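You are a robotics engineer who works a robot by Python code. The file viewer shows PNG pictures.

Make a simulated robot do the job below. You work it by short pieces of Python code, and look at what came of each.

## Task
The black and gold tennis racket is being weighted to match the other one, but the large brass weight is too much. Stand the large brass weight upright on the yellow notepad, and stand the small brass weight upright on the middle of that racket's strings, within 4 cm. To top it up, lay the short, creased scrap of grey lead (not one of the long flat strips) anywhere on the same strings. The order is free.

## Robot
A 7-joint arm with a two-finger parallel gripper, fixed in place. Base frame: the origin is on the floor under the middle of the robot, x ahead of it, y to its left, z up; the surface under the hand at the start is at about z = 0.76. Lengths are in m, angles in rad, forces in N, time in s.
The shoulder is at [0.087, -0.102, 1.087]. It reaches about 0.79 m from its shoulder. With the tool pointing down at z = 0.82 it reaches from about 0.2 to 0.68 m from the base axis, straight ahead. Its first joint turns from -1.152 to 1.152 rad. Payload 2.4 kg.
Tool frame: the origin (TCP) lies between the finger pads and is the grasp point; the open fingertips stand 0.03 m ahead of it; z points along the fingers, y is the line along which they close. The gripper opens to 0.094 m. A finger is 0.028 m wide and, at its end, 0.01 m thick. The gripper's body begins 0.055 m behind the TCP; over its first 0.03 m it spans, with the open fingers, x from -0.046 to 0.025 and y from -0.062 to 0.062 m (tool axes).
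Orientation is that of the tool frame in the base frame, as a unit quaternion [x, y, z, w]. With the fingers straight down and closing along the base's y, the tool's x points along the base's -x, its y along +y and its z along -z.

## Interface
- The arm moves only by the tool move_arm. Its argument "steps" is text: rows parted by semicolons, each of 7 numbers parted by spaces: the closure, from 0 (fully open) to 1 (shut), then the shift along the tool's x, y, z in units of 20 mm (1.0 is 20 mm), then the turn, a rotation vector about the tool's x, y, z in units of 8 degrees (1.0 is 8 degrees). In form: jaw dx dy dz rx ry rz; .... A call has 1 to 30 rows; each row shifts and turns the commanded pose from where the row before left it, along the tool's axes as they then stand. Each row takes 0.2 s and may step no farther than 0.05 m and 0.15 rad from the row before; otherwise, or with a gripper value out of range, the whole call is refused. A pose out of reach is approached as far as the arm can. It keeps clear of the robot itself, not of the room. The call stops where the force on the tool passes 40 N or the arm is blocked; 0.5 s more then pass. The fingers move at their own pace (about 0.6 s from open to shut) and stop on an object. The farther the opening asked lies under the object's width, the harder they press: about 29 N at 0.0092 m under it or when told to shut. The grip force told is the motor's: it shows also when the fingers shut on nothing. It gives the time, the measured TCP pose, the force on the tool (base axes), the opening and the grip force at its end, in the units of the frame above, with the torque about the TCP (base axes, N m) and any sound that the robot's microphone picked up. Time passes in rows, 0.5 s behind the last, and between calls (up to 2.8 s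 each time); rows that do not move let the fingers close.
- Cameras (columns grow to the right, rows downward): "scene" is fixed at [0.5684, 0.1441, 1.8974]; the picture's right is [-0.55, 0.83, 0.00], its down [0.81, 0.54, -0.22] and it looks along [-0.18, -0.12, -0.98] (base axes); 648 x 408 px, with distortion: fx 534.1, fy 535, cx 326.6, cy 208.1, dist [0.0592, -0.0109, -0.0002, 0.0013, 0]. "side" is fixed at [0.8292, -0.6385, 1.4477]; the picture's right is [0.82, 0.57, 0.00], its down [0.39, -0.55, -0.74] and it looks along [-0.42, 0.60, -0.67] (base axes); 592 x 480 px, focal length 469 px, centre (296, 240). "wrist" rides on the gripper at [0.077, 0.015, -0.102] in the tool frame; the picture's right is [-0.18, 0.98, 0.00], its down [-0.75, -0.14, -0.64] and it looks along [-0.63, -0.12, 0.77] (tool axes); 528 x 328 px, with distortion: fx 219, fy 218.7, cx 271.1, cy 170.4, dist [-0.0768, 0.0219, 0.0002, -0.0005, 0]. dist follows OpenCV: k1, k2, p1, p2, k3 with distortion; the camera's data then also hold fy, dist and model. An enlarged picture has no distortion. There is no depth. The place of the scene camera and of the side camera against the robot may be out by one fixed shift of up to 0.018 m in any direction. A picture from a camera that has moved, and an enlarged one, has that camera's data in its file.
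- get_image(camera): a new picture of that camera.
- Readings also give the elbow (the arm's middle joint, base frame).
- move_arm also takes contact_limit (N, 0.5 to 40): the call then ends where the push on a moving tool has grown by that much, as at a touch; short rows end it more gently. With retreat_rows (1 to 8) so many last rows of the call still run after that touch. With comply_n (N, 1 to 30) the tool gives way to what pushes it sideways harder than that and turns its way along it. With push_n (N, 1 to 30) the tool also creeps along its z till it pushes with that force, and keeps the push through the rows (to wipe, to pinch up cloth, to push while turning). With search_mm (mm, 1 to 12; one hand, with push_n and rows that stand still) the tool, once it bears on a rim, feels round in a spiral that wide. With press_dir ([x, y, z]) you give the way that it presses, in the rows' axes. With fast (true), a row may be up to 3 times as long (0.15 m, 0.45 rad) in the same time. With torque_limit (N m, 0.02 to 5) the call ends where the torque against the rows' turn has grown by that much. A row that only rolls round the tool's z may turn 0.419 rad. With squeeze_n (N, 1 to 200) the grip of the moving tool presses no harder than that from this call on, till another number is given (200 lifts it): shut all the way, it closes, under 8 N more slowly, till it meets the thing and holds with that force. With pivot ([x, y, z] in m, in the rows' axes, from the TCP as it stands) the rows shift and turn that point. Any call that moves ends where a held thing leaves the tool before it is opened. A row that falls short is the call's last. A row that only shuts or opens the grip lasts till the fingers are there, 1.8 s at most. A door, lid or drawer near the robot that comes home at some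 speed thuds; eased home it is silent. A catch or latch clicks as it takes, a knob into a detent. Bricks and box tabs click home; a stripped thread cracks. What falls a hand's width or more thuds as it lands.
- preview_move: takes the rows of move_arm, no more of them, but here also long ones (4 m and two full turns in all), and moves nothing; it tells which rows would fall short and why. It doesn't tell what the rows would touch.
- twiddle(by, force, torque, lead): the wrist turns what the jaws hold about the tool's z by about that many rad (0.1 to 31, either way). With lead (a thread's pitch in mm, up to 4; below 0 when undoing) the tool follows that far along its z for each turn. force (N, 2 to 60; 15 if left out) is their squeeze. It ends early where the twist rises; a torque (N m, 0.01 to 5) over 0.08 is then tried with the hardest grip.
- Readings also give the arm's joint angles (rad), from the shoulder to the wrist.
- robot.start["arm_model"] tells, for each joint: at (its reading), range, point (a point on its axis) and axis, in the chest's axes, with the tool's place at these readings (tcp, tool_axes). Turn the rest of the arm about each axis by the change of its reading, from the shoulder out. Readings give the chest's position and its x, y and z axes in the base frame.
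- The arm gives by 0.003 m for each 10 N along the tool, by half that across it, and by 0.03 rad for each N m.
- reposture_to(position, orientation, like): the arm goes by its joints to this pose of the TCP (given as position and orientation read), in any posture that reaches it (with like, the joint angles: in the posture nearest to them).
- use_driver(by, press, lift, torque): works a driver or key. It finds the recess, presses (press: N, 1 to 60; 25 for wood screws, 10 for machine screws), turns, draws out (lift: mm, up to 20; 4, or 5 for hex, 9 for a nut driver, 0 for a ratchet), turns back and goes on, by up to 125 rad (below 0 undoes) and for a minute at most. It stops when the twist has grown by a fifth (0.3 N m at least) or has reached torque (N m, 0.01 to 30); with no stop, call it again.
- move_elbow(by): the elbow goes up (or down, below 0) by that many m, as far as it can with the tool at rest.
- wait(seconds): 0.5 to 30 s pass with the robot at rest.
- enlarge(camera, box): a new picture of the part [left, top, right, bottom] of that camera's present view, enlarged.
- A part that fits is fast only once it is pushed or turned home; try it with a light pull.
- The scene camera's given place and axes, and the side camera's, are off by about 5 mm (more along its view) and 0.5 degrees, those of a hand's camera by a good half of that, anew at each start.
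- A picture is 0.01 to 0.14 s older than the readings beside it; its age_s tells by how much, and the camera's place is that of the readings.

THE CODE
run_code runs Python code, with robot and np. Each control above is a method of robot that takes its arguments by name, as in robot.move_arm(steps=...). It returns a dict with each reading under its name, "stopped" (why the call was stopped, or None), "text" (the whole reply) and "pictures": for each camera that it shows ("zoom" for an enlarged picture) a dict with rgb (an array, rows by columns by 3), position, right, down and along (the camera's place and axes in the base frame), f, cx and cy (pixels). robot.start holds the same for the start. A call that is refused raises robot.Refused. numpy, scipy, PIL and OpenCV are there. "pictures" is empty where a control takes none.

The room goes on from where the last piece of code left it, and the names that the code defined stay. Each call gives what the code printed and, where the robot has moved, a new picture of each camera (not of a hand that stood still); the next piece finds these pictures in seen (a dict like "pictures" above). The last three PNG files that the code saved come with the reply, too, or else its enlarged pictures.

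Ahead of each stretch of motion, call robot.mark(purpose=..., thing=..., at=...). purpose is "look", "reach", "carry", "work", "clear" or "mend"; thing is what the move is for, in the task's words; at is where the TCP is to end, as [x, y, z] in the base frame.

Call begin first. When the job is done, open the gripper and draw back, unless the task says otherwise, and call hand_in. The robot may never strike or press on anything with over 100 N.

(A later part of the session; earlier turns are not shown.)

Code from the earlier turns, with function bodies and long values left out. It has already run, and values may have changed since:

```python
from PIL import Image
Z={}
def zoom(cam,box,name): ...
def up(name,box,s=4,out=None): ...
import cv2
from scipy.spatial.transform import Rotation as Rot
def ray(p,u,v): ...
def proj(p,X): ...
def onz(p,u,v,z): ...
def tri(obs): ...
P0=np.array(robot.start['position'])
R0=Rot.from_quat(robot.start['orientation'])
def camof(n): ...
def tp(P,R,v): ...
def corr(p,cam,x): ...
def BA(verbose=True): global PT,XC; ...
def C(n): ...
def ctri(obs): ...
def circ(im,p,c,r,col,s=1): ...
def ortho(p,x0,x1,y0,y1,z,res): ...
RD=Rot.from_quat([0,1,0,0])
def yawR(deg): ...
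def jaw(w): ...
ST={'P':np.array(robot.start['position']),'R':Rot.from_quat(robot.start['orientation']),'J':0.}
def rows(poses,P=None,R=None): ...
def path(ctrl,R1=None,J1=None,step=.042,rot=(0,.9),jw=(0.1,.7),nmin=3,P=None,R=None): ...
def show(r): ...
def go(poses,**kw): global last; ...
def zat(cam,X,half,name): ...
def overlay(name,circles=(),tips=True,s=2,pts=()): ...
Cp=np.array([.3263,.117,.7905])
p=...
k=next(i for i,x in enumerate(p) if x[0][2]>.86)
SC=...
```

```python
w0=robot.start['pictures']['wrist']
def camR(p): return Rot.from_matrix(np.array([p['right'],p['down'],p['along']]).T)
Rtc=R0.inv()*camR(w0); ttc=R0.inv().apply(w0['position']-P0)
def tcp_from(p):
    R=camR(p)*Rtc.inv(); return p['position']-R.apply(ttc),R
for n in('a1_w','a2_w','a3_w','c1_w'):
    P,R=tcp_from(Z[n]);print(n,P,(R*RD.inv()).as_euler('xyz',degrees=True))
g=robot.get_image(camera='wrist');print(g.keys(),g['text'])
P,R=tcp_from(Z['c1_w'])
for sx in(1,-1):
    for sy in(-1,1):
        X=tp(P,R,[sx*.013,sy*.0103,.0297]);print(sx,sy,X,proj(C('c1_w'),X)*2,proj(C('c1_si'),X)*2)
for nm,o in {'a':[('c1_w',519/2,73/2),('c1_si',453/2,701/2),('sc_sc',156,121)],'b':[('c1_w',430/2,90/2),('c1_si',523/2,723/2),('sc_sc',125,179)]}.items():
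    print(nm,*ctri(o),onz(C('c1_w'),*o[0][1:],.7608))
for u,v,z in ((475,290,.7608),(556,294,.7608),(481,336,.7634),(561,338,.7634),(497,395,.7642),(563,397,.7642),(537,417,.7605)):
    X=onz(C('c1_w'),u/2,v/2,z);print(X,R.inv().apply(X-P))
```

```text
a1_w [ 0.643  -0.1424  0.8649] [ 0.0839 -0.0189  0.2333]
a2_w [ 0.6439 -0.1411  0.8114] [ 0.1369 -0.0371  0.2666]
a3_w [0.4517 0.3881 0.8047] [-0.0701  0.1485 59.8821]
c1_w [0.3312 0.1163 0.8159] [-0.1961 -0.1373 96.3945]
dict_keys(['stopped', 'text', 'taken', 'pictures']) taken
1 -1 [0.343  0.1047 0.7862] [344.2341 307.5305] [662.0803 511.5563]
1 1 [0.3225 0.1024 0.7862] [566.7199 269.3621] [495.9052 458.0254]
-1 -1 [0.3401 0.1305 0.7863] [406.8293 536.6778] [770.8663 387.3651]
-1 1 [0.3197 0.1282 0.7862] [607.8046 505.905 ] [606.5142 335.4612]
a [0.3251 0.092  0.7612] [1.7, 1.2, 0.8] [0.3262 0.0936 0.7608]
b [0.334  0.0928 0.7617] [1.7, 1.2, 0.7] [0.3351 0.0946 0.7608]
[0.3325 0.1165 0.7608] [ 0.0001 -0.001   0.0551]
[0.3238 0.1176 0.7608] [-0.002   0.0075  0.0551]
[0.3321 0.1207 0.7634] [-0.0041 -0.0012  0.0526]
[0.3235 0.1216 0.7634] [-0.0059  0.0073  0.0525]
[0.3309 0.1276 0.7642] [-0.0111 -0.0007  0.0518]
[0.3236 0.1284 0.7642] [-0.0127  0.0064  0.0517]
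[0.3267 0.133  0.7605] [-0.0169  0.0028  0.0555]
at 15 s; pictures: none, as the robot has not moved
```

```python
tgt=ST['P']+ST['R'].apply([-.0015,.0029,0]); tgt[2]=.795
p=path([[tgt[0],tgt[1],.803],tgt],step=.005)
p+=[(tgt+[0,0,-.0015*i],ST['R'],ST['J']) for i in range(1,7)]
Rk=ST['R']
r=go(p,contact_limit=2.5)
ST['P']=np.array([tgt[0],tgt[1],r['position'][2]]);ST['R']=Rk
zat('wrist',[.3263,.117,.765],60,'c3_w');overlay('c3_w',tips=False)
zat('side',[.3263,.117,.768],20,'c3_si');overlay('c3_si',tips=False)
```

```text
t 18.0 pos [0.3235 0.1191 0.7905] rpy [ 0.    0.   96.16] F [0.5, -0.5, 0.5] T [-0.03, 0.02, -0.02] w 0.0206 g 0.0 stopped stopped in row 11: the force on the tool changed by as much as was asked; the commanded pose now lies on the row's line, as far along as the tool got q [0.733, -1.482, 1.002, 2.068, 0.005, 0.07, -0.935]
  aim [0.3232 0.1182 0.786 ] rows 11
at 18 s; pictures: scene, wrist, side, c3_w.png, c3_si.png
```

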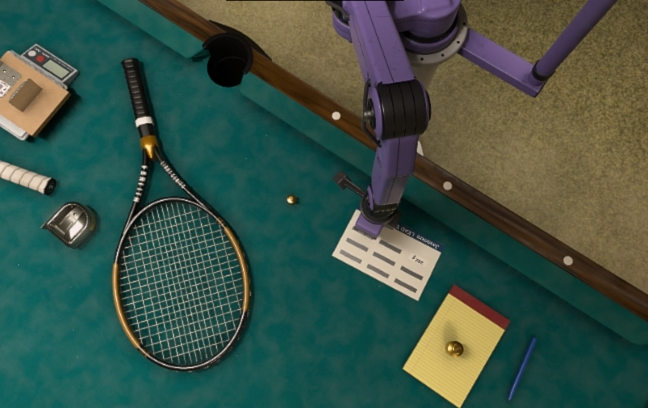

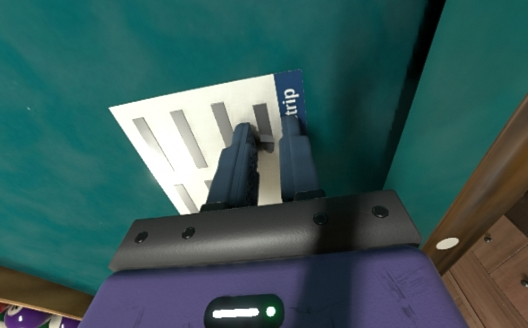

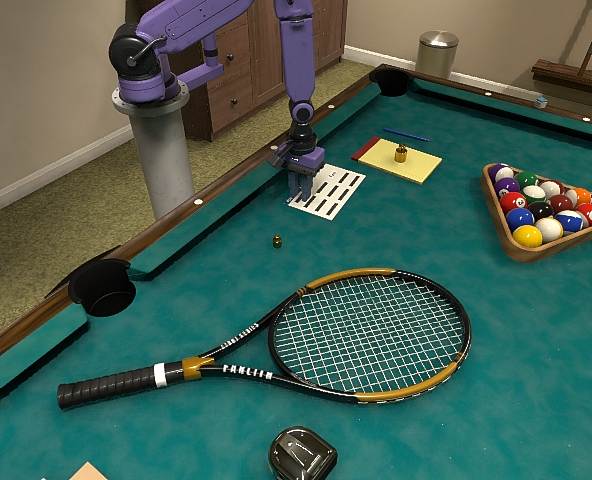

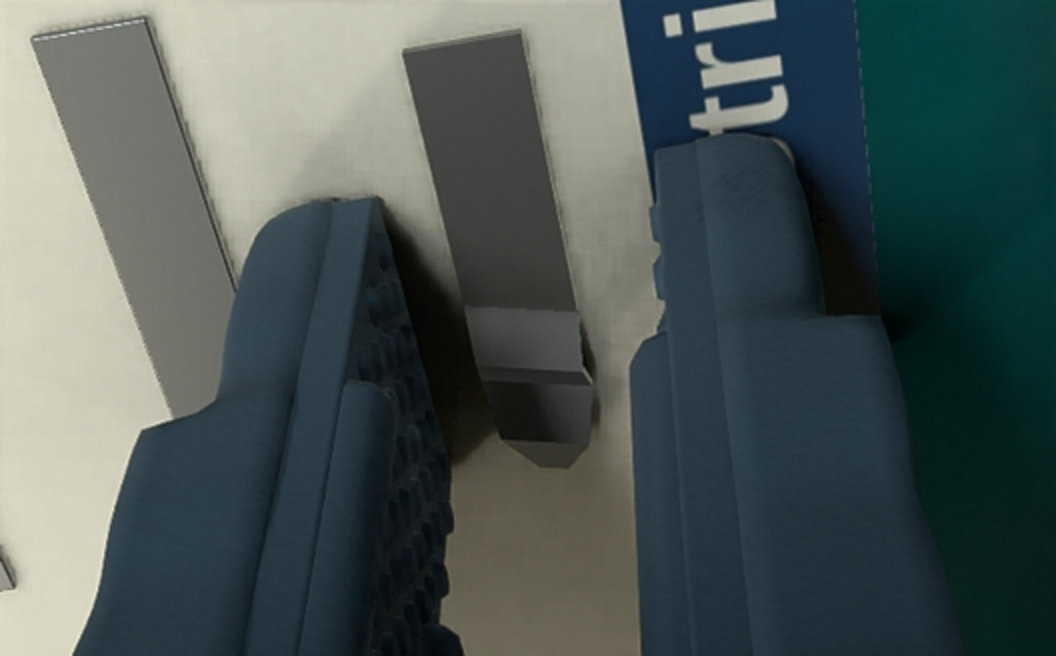

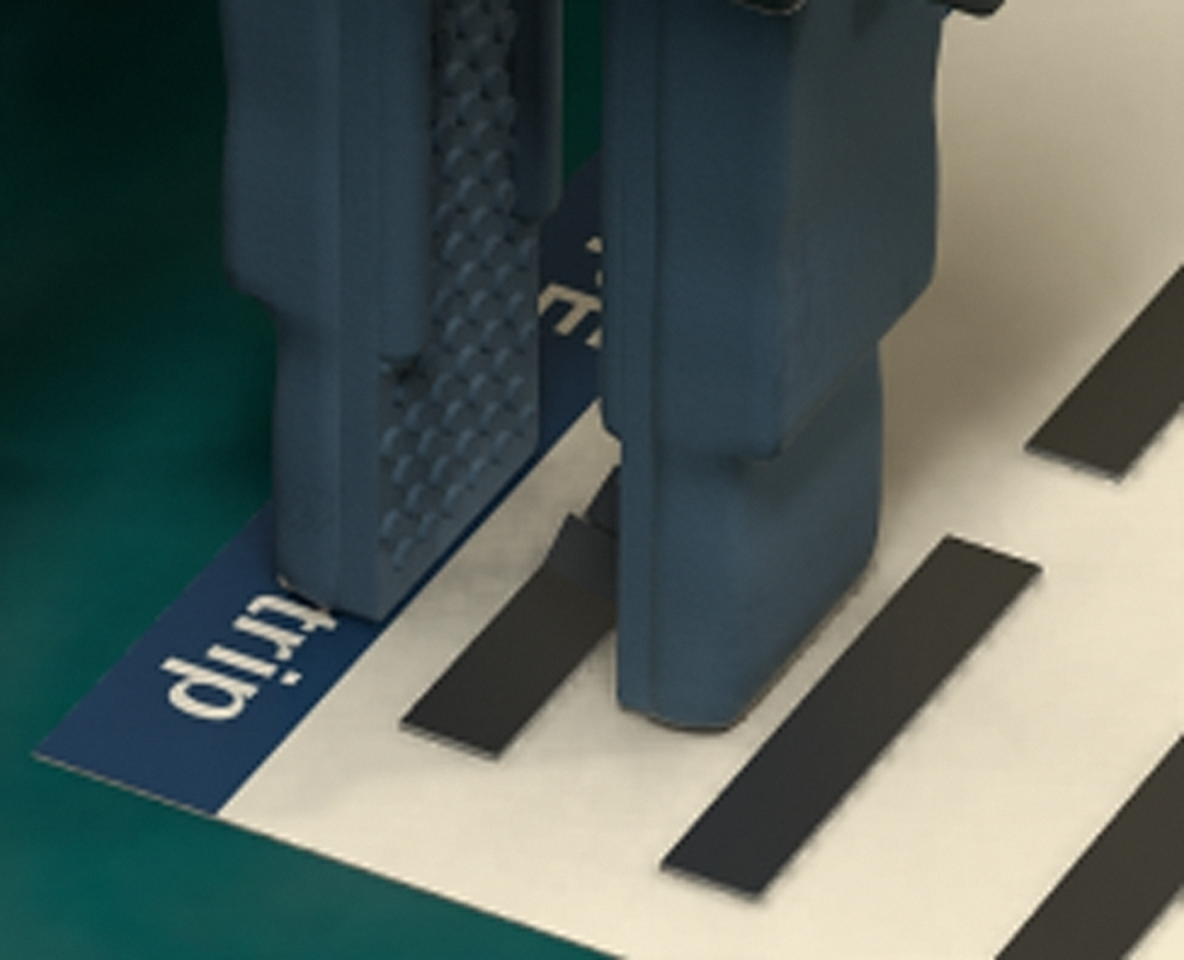

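```python
r=go([(ST['P'].copy(),ST['R'],1.)],squeeze_n=10)
zat('wrist',[.3263,.117,.765],60,'c4_w');overlay('c4_w',tips=False)
zat('side',[.3263,.117,.768],20,'c4_si')
a=ortho(C('str_sc'),.55,.70,-.22,-.04,.774,.0002)
for x in np.arange(.56,.70,.02):
    for y in np.arange(-.20,-.04,.02):
        cv2.circle(a,(int(round((y+.22)/.0002)),int(round((x-.55)/.0002))),2,(255,0,0),-1)
cv2.circle(a,(int((-.1416+.22)/.0002),int((.6458-.55)/.0002)),47,(255,255,0),1)
Image.fromarray(a).save('ortho.png')
```

```text
t 19.5 pos [0.324  0.1193 0.7905] rpy [-0.08  0.09 96.16] F [-0.1, 0.1, -0.2] T [-0.02, 0.01, 0.01] w 0.0088 g 21.7 stopped None q [0.731, -1.478, 1.002, 2.066, 0.005, 0.073, -0.937]
  aim [0.3232 0.1182 0.7905] rows 1
at 19 s; pictures: scene, wrist, side, c4_w.png, c4_si.png, ortho.png
```

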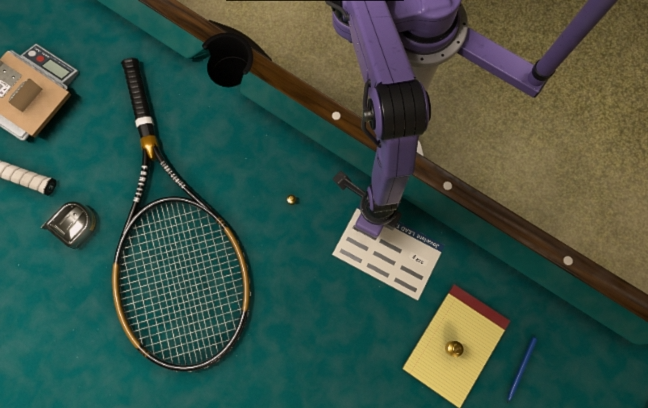

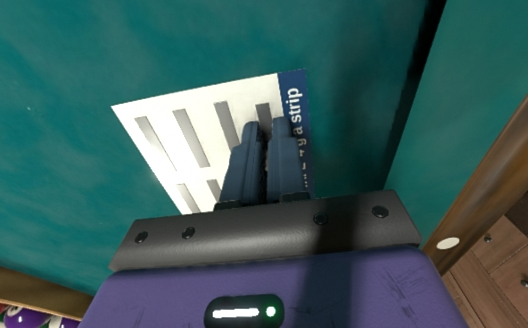

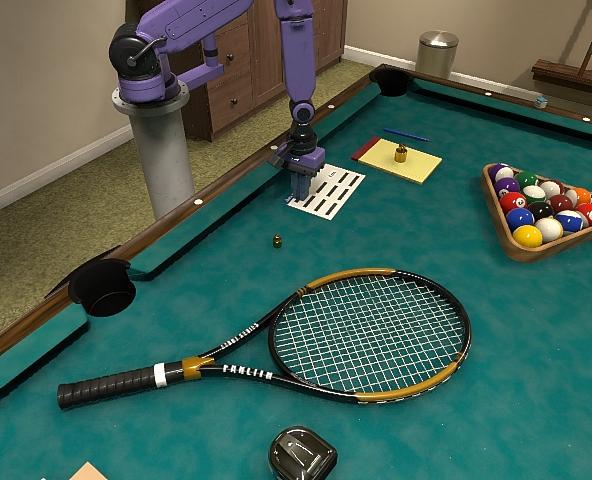

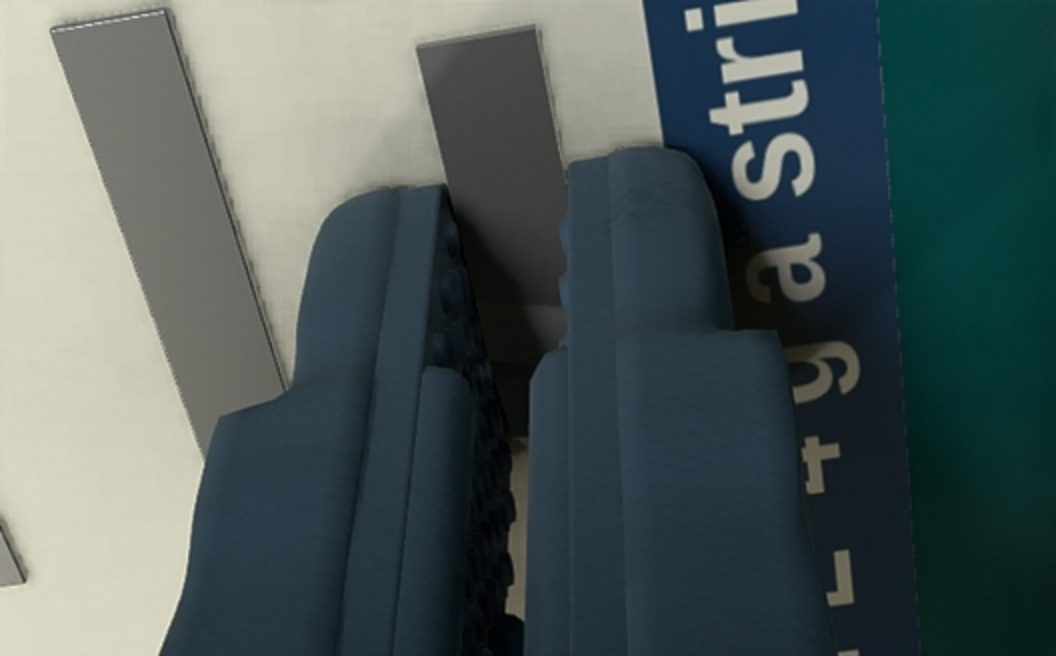

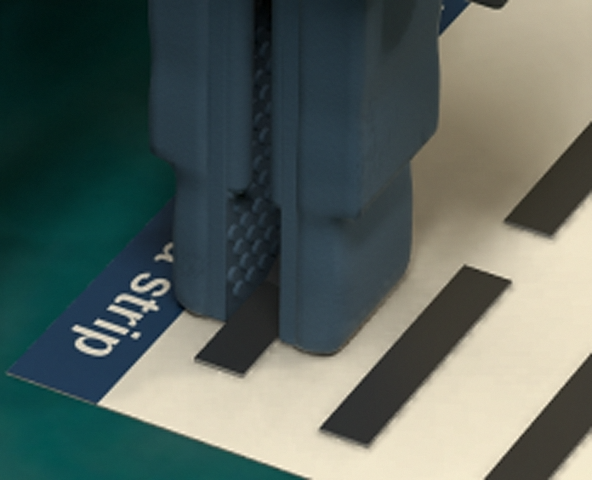

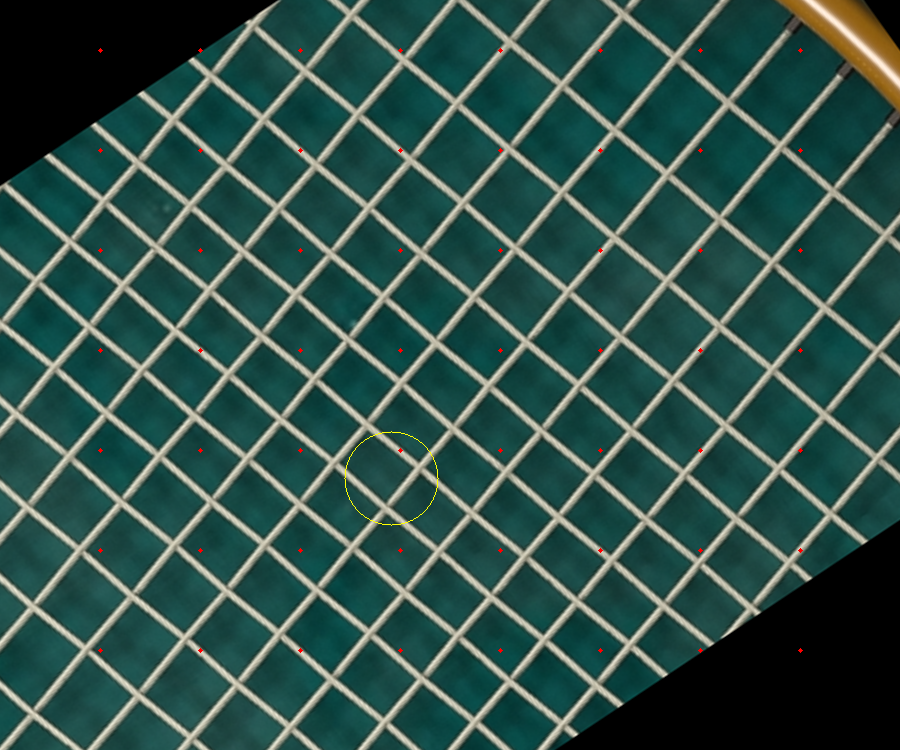

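```python
Dp=np.array([.590,-.160,.8057])
robot.mark(purpose='carry',thing='short, creased scrap of grey lead',at=Dp.tolist())
p=path([ST['P']+[0,0,.04],ST['P']+[.008,-.008,.078],Dp+[-.01,.01,.065],Dp+[0,0,.04],Dp+[0,0,.008]],yawR(88),rot=(.15,.85),step=.038)
print(robot.preview_move(steps=rows(p))['text'])
r=go(p)
if not r['stopped'] and r['width']>.007:
    p=[(ST['P']+[0,0,-.0015*i],ST['R'],1.) for i in range(1,8)]
    r=go(p,contact_limit=2.5)
    if r['stopped']: ST['P']=np.array([Dp[0],Dp[1],r['position'][2]]);ST['R']=yawR(88)
P=np.array(r['position'])
zat('wrist',P+[0,0,-.028],60,'d1_w');overlay('d1_w',tips=False)
zat('side',P+[0,0,-.025],30,'d1_si');overlay('d1_si',tips=False)
```

```text
every row is in reach
t 22.9 pos [ 0.5915 -0.1628  0.8144] rpy [ 0.08  0.08 87.89] F [-0.6, 0.2, -0.6] T [-0.01, 0.0, -0.01] w 0.0088 g 21.0 stopped None q [0.771, -0.634, 1.278, 1.054, -0.002, 0.81, -1.674]
  aim [ 0.59   -0.16    0.8137] rows 16
t 24.7 pos [ 0.5916 -0.1598  0.805 ] rpy [-0.    0.16 87.89] F [-0.3, 0.1, 0.3] T [-0.01, 0.04, -0.03] w 0.0088 g 21.3 stopped None q [0.766, -0.63, 1.3, 1.049, -0.002, 0.791, -1.67]
  aim [ 0.59   -0.16    0.8032] rows 7
at 25 s; pictures: scene, wrist, side, d1_w.png, d1_si.png
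```

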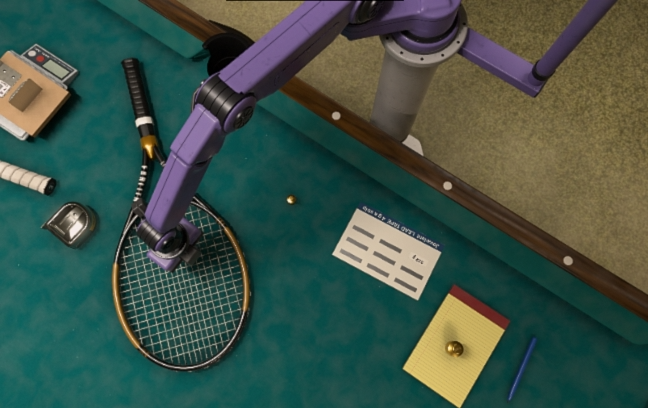

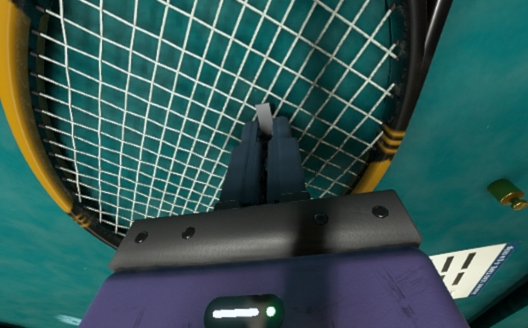

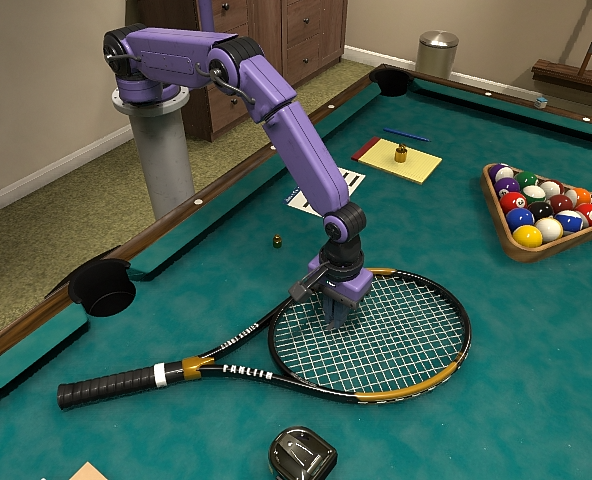

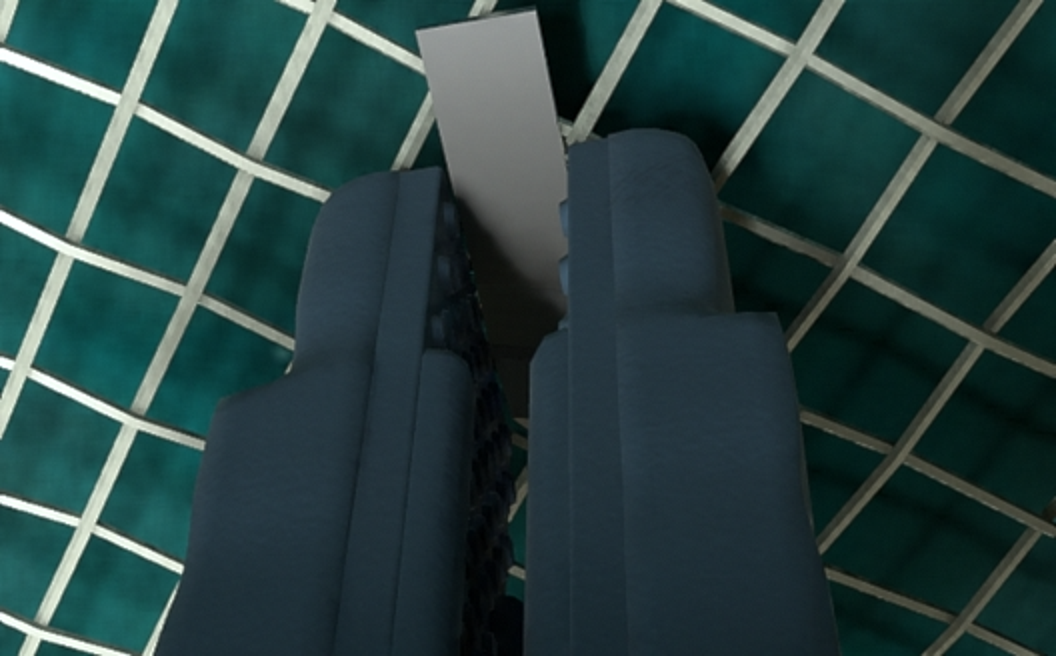

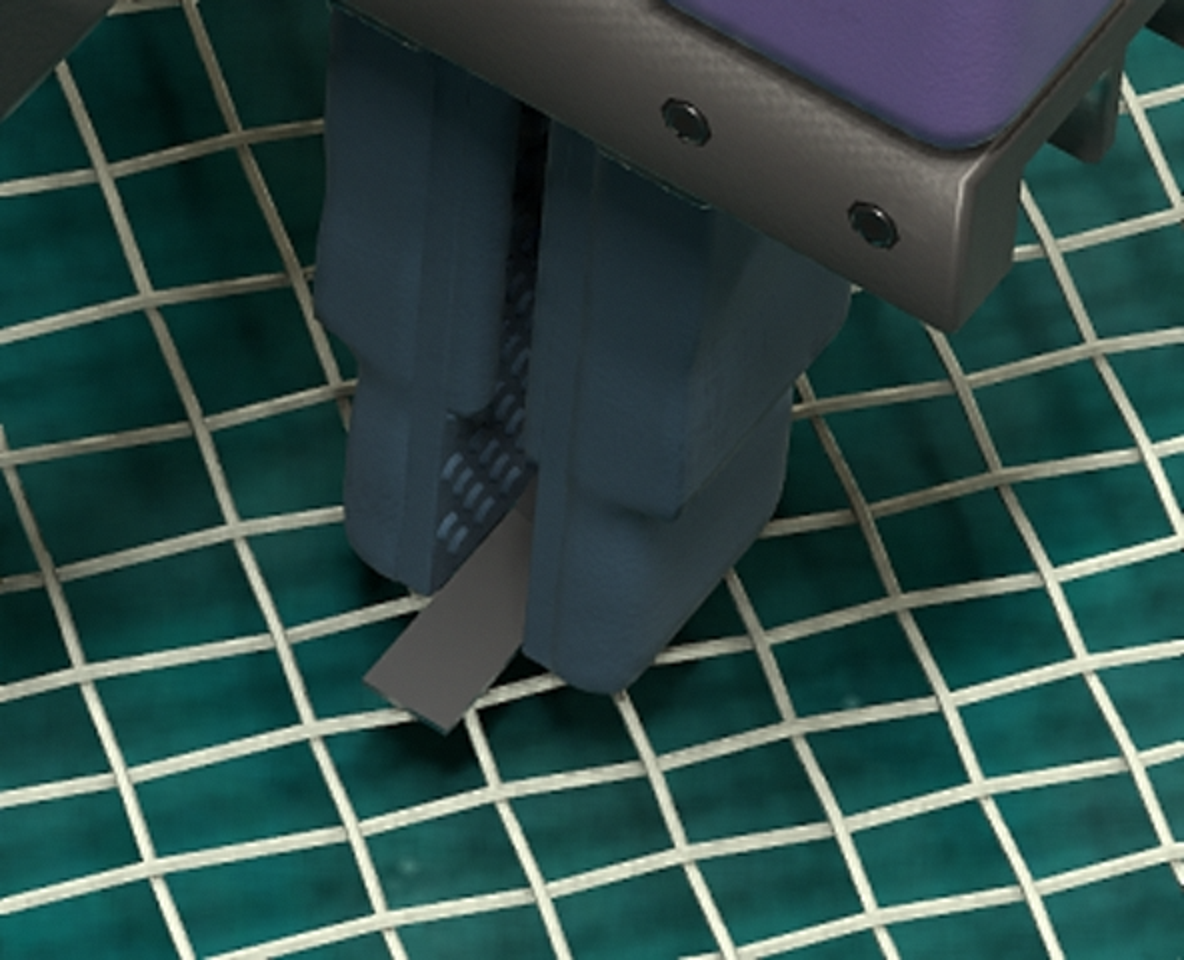

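```python
from scipy.optimize import minimize
def fit_wrist(cx,cy,z=.774,half=.05):
    g=robot.enlarge(camera='wrist',box=[130,20,400,190])['pictures']['zoom']; Z['t_w']=g
    pw=C('t_w'); box=(cx-half,cx+half,cy-half,cy+half)
    def prep(a,s): 
        a=a[...,0].astype(np.float32); return cv2.GaussianBlur(a,(0,0),s)-cv2.GaussianBlur(a,(0,0),12)
    ref0=ortho(C('R_sc'),*box,z,.0004)
    x=np.zeros(4)
    def mk(x):
        q=dict(pw);q['position']=pw['position']+x[:3]*1e-3
        rz=Rot.from_euler('z',x[3]*.3,degrees=True)
        for k in('right','down','along'): q[k]=rz.apply(pw[k])
        return q
    for s in (4,1.5):
        ref=prep(ref0,s)
        f=lambda x:-np.corrcoef(prep(ortho(mk(x),*box,z,.0004),s).ravel(),ref.ravel())[0,1]
        o=minimize(f,x,method='Nelder-Mead',options=dict(initial_simplex=np.vstack([x,x+np.eye(4)]),xatol=.02,fatol=1e-5));x=o.x
    q=mk(x); print('fit',x,o.fun,'tcp',tcp_from(g)[0]+x[:3]*1e-3)
    return q,x
q,x=fit_wrist(.59,-.17)
pw=C('d1_w');pw.update({k:q[k] for k in('position','right','down','along')})
print(tri([(pw,416/2,31/2),(C('d1_si'),447/2,733/2)]),tri([(pw,537/2,10/2),(C('d1_si'),363/2,682/2)]))
for z in np.arange(.772,.7765,.0005):
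    o=[ortho(C(n),.56,.62,-.20,-.14,z,.0005)[...,0].astype(float).ravel() for n in('R_sc','R_si')]
    print(round(z,4),np.corrcoef(*o)[0,1].round(3))
```

```text
fit [-2.7531 -1.3558  2.2342 -0.3784] -0.7192687709961917 tcp [ 0.5885 -0.1624  0.8052]
(array([ 0.5924, -0.1865,  0.7746]), [0.1, 0.1]) (array([ 0.5833, -0.1859,  0.7744]), [0.0, 0.0])
0.772 0.063
0.7725 0.221
0.773 0.439
0.7735 0.677
0.774 0.85
0.7745 0.879
0.775 0.744
0.7755 0.501
0.776 0.246
at 25 s; pictures: 085_zoom.png
```

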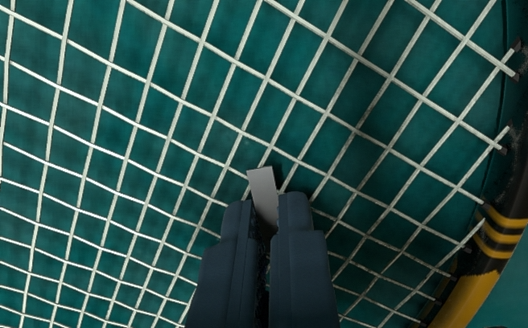

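```python
robot.mark(purpose='clear',thing='short, creased scrap of grey lead',at=ST['P'].tolist())
r=go([(ST['P'].copy(),ST['R'],jaw(.022))])
Sp=np.array([.3795,-.0508,.7935])
robot.mark(purpose='reach',thing='small brass weight',at=Sp.tolist())
p=path([ST['P']+[0,0,.035],ST['P']+[-.005,.002,.07],Sp+[.008,-.004,.085],Sp+[0,0,.06],Sp+[0,0,.038]],None,jaw(.042),jw=(.25,.75),step=.038)
r=go(p)
Sc=[([.3804,-.0511,.7595],.0094),([.3804,-.0511,.7775],.0094)]
zat('wrist',[.3804,-.0511,.785],80,'e1_w');overlay('e1_w',Sc,tips=False)
zat('side',[.3804,-.0511,.785],36,'e1_si');overlay('e1_si',Sc)
zat('side',[.589,-.165,.775],30,'e2_si')
print(tcp_from(Z['e1_w'])[0])
```

```text
t 25.7 pos [ 0.592  -0.1598  0.8049] rpy [-0.    0.16 87.89] F [-0.6, 0.5, 2.9] T [-0.02, 0.02, 0.02] w 0.0221 g 0.1 stopped None q [0.764, -0.628, 1.3, 1.045, -0.003, 0.792, -1.669]
  aim [ 0.59   -0.16    0.8032] rows 1
t 28.4 pos [ 0.38   -0.0501  0.8317] rpy [ 0.    0.   87.81] F [0.0, 0.3, 0.4] T [0.0, 0.02, -0.01] w 0.0419 g 0.0 stopped None q [0.871, -1.049, 0.848, 2.161, 0.016, 0.131, -1.372]
  aim [ 0.3795 -0.0508  0.8315] rows 11
[ 0.3808 -0.0507  0.8304]
at 28 s; pictures: scene, wrist, side, e1_w.png, e1_si.png, e2_si.png
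```

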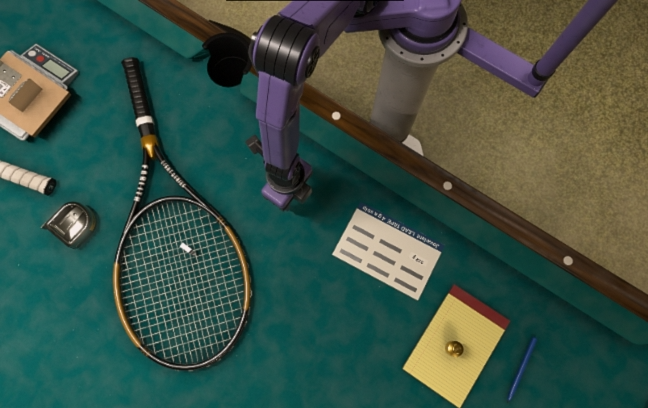

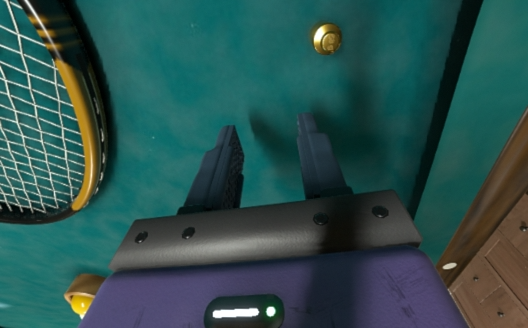

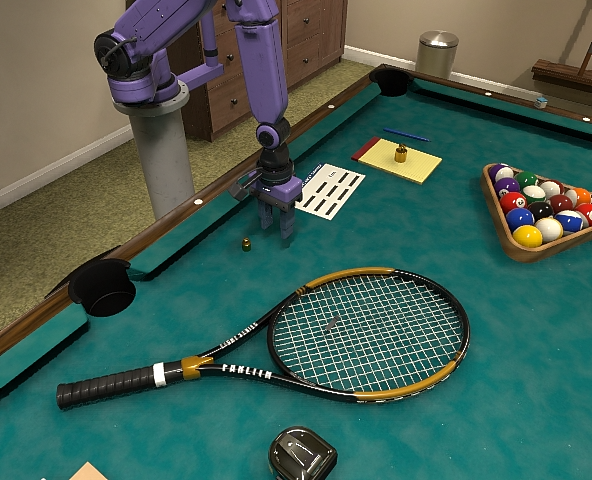

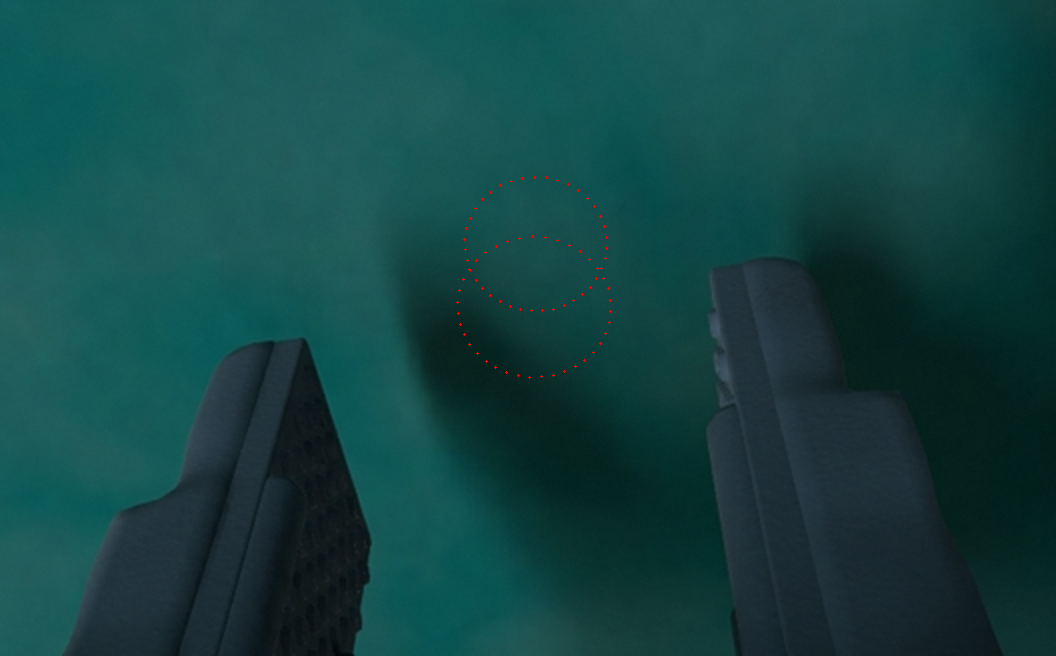

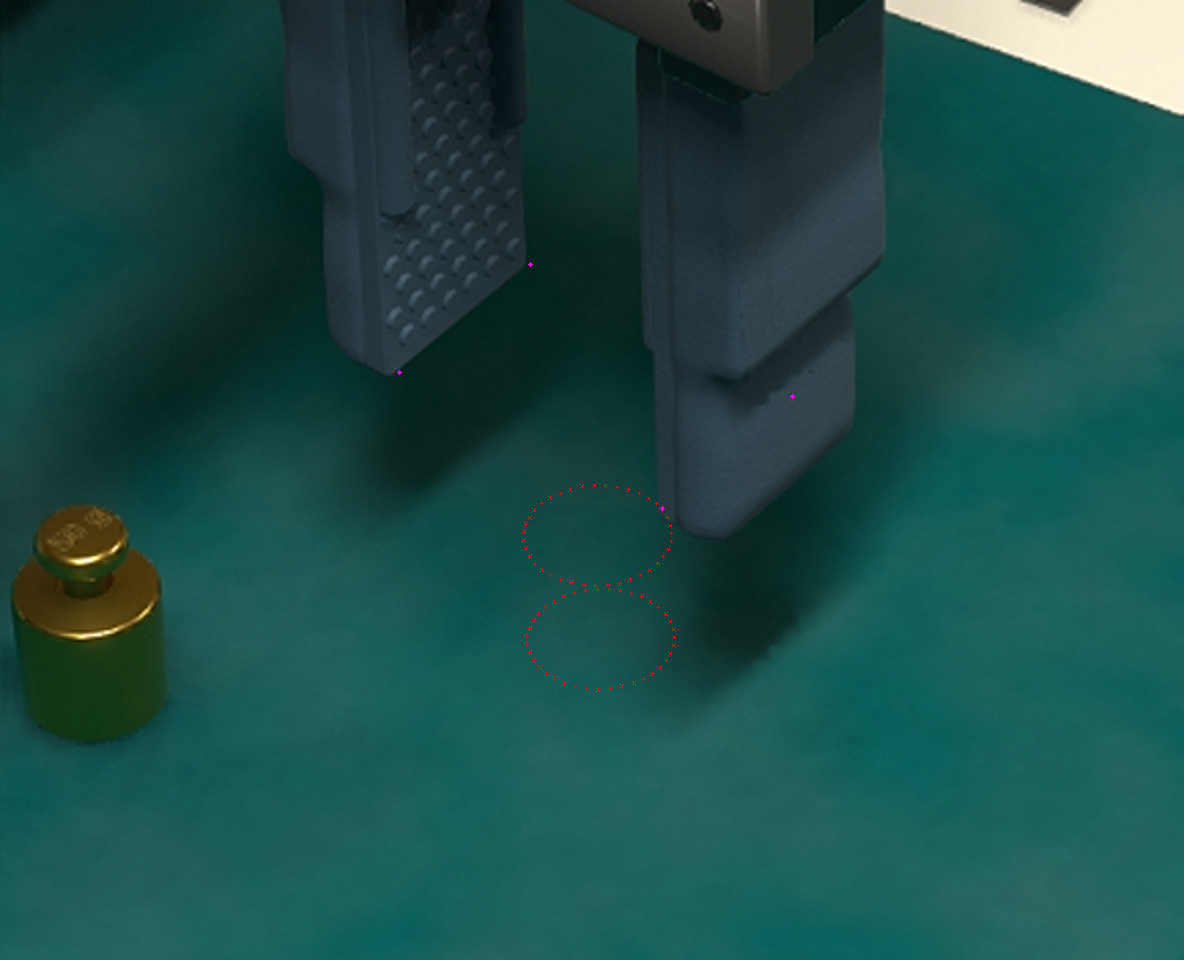

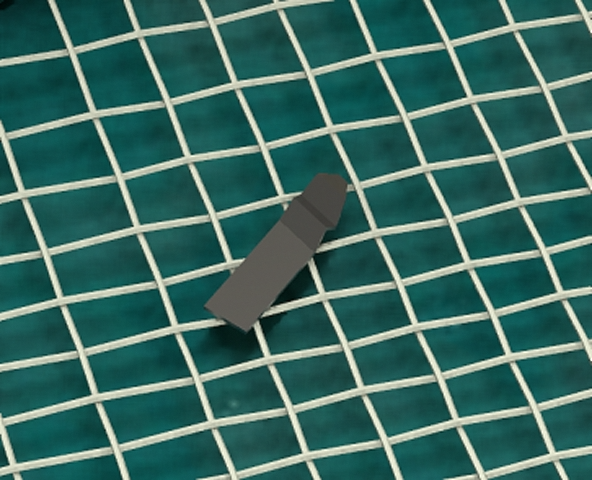

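```python
print(last['text'])
g=onz(C('e1_si'),87/2,592/2,.7775);print(g)
zat('wrist',g,30,'f1_w');zat('side',g,20,'f1_si')
Sc=[([g[0],g[1],.7595],.0094),([g[0],g[1],.7775],.0094)]
overlay('f1_w',Sc,tips=False,s=1);overlay('f1_si',Sc,tips=False,s=1)
zoom('scene',[100,185,265,380],'R2_sc')
a=ortho(C('R_sc'),.45,.85,-.33,.07,.774,.0005);b=ortho(C('R2_sc'),.45,.85,-.33,.07,.774,.0005)
W=np.eye(2,3,dtype=np.float32)
m=np.zeros(a.shape[:2],np.uint8);cv2.ellipse(m,(376,394),(360,280),39,0,360,255,-1)
cc,W=cv2.findTransformECC(a[...,0].astype(np.float32),b[...,0].astype(np.float32),W,cv2.MOTION_EUCLIDEAN,(3,200,1e-6),m,9)
print(cc,W,'shift of middle (y,x) mm',(W@[376,394,1]-[376,394])*.5)
```

```text
clock: 28.4
position: [0.38, -0.0501, 0.8317]
orientation: [-0.693, 0.72, 0.0, 0.0]
wrist_force: [0.0, 0.3, 0.4]
wrist_torque: [0.0, 0.02, -0.01]
width: 0.0419
gripper_force: 0.0
joint angles: [0.871, -1.049, 0.848, 2.161, 0.016, 0.131, -1.372]
elbow: [0.3163, -0.0619, 1.2923]
joints allow a turn about the tool's z of: [6.283, -1.745]
chest position: [0.0001, 0.0008, 1.1211]
chest axes: [[1.0, 0.0, 0.0], [0.0, 1.0, 0.0], [0.0, 0.0, 1.0]]
[ 0.3343 -0.0965  0.7775]
R2_sc (411, 648, 3) {'position': array([0.5684, 0.1441, 1.8974]), 'right': array([-0.5538,  0.8326,  0.    ]), 'down': array([ 0.812 ,  0.5401, -0.2213]), 'along': array([-0.1843, -0.1226, -0.9752]), 'f': 1132.9, 'cx': 627.2, 'cy': 48.8, 'age_s': 0.092}
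0.9522325503293835 [[ 1.      0.0028 -0.2409]
 [-0.0028  1.     -3.4237]] shift of middle (y,x) mm [ 0.4251 -2.2339]
at 28 s; pictures: f1_w.png, f1_si.png, R2_sc.png
```

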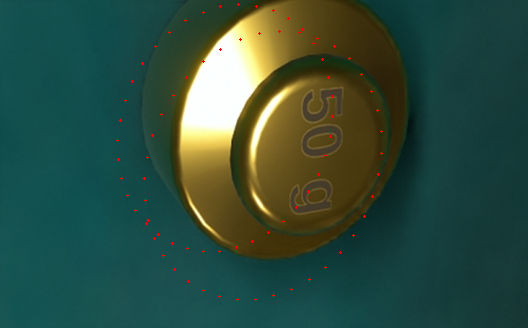

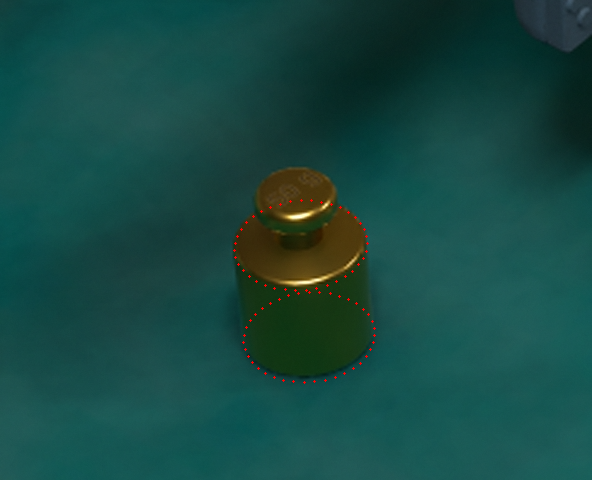

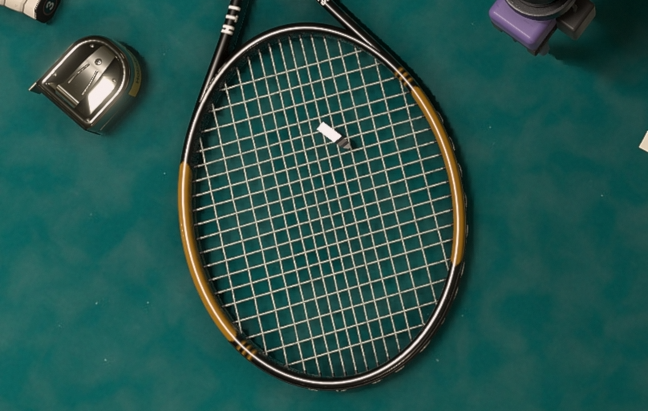

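```python
Xw=onz(C('f1_w'),294,127,.7775-.0012);rel=Xw-tcp_from(Z['f1_w'])[0];print(Xw,rel)
rel_s=g-np.array([.380,-.0503,0]);print(rel_s)
d=(rel[:2]+rel_s[:2])/2
Sp=np.array([*(ST['P'][:2]+d),.7935]);print(Sp)
robot.mark(purpose='reach',thing='small brass weight',at=Sp.tolist())
p=path([Sp+[0,0,.043],Sp+[0,0,.026],Sp],step=.016)
print([x[0] for x in p]);print(robot.preview_move(steps=rows(p))['text'])
r=go(p)
zat('wrist',g,70,'g1_w');overlay('g1_w',tips=False)
zat('side',g,30,'g1_si');overlay('g1_si',Sc)
```

```text
[ 0.3314 -0.0988  0.7763] [-0.0494 -0.0481 -0.0541]
[-0.0457 -0.0462  0.7775]
[ 0.3319 -0.0979  0.7935]
[array([ 0.3764, -0.0539,  0.8318]), array([ 0.3682, -0.062 ,  0.8325]), array([ 0.3581, -0.072 ,  0.8332]), array([ 0.3479, -0.0821,  0.8333]), array([ 0.3378, -0.0921,  0.8323]), array([ 0.3319, -0.0979,  0.8237]), array([ 0.3319, -0.0979,  0.8094]), array([ 0.3319, -0.0979,  0.7979]), array([ 0.3319, -0.0979,  0.7935])]
every row is in reach
t 30.6 pos [ 0.3315 -0.0977  0.7938] rpy [ 0.    0.   87.81] F [0.8, 0.2, 0.8] T [0.0, -0.03, -0.02] w 0.0419 g 0.0 stopped None q [0.862, -0.874, 0.974, 2.307, -0.017, -0.141, -1.504]
  aim [ 0.3319 -0.0979  0.7935] rows 9
at 31 s; pictures: scene, wrist, side, g1_w.png, g1_si.png
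```

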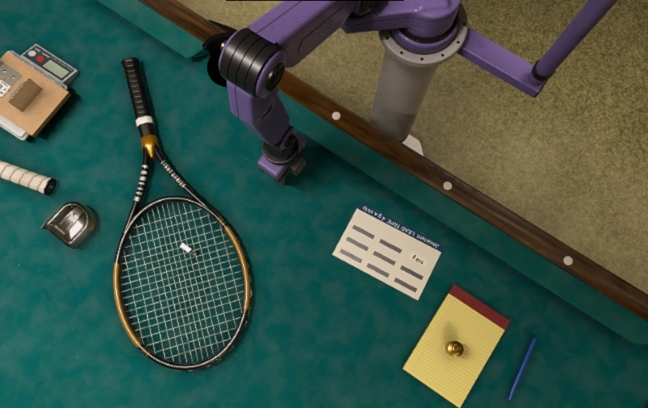

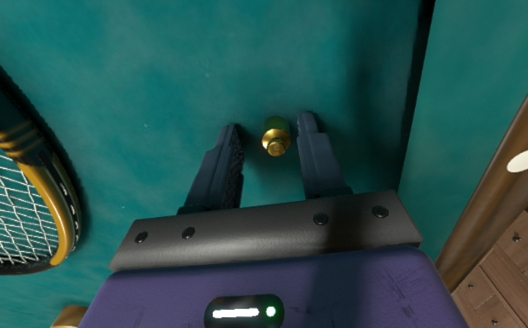

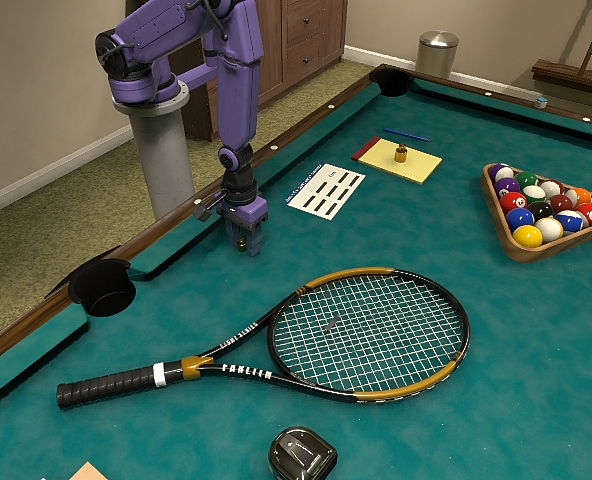

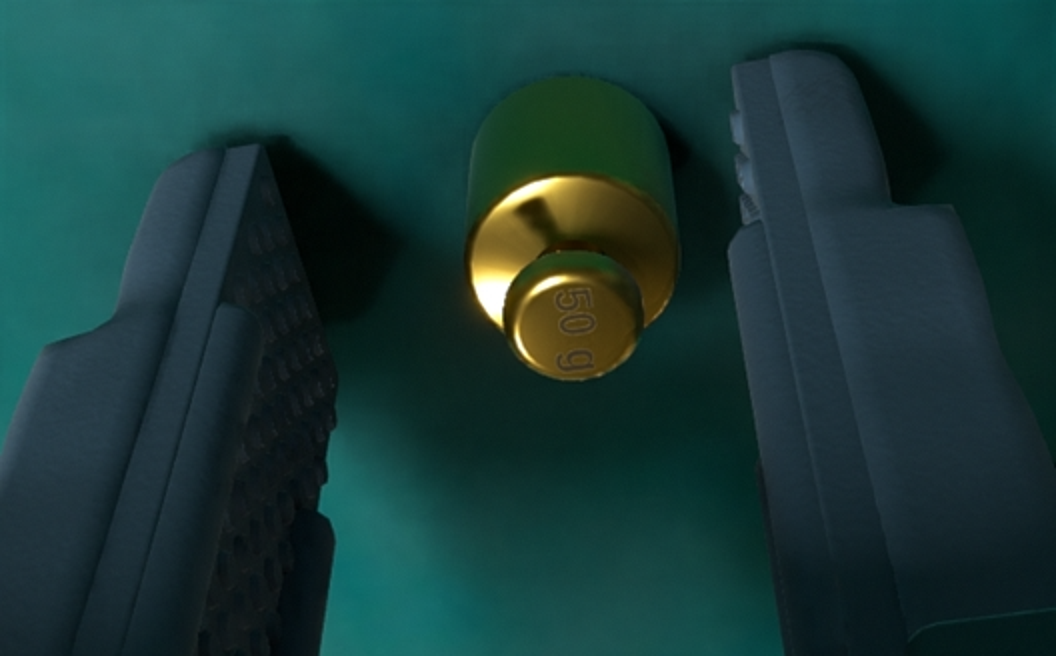

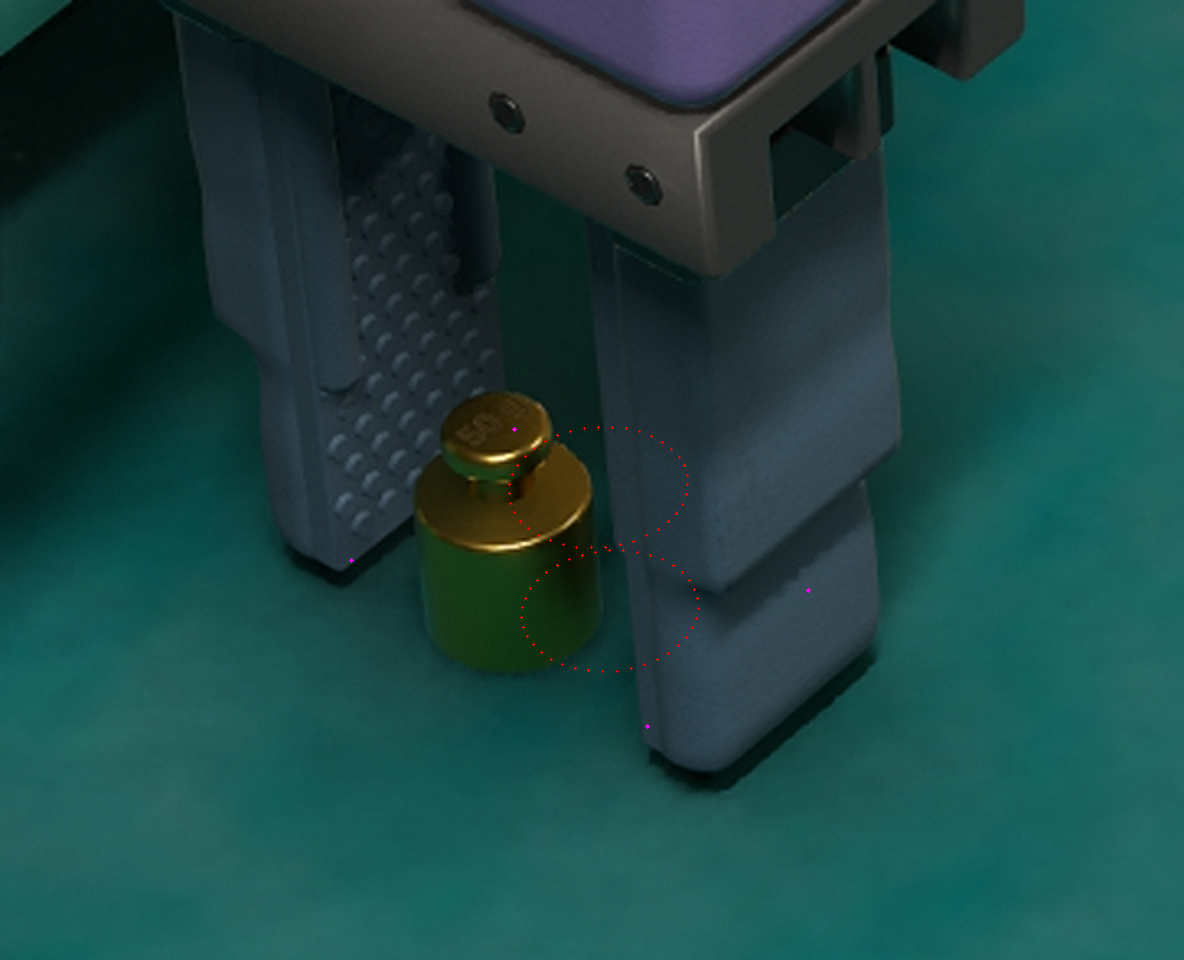

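```python
P,R=tcp_from(Z['g1_w']);print(P)
g2=onz(C('g1_si'),504/2,493/2,.7775);print(g2,g2-g)
Xw=onz(C('g1_w'),573/2,260/2,P[2]-.0155);off=R.inv().apply(Xw-P);print(off)
s0=robot.start['pictures']['scene']['rgb'];s1=robot.get_image(camera='scene')['pictures']['scene']['rgb']
def dif(a,b):
    a=cv2.cvtColor(a,cv2.COLOR_RGB2GRAY);b=cv2.cvtColor(b,cv2.COLOR_RGB2GRAY);return cv2.resize(np.dstack([a,b,b]),None,fx=2,fy=2)
Image.fromarray(dif(s0,s1)).save('dif.png')
zoom('scene',[325,195,450,305],'card2_sc')
Image.fromarray(dif(Z['card_sc']['rgb'],Z['card2_sc']['rgb'])).save('dif2.png')
Image.fromarray(dif(robot.start['pictures']['side']['rgb'],robot.get_image(camera='side')['pictures']['side']['rgb'])).save('dif3.png')
```

```text
[ 0.3348 -0.0996  0.7931]
[ 0.3269 -0.103   0.7775] [-0.0074 -0.0065  0.    ]
[0.0045 0.0057 0.0155]
card2_sc (411, 648, 3) {'position': array([0.5684, 0.1441, 1.8974]), 'right': array([-0.5538,  0.8326,  0.    ]), 'down': array([ 0.812 ,  0.5401, -0.2213]), 'along': array([-0.1843, -0.1226, -0.9752]), 'f': 2000.2, 'cx': 96.8, 'cy': 48.9, 'age_s': 0.091}
at 31 s; pictures: card2_sc.png, dif2.png, dif3.png
```

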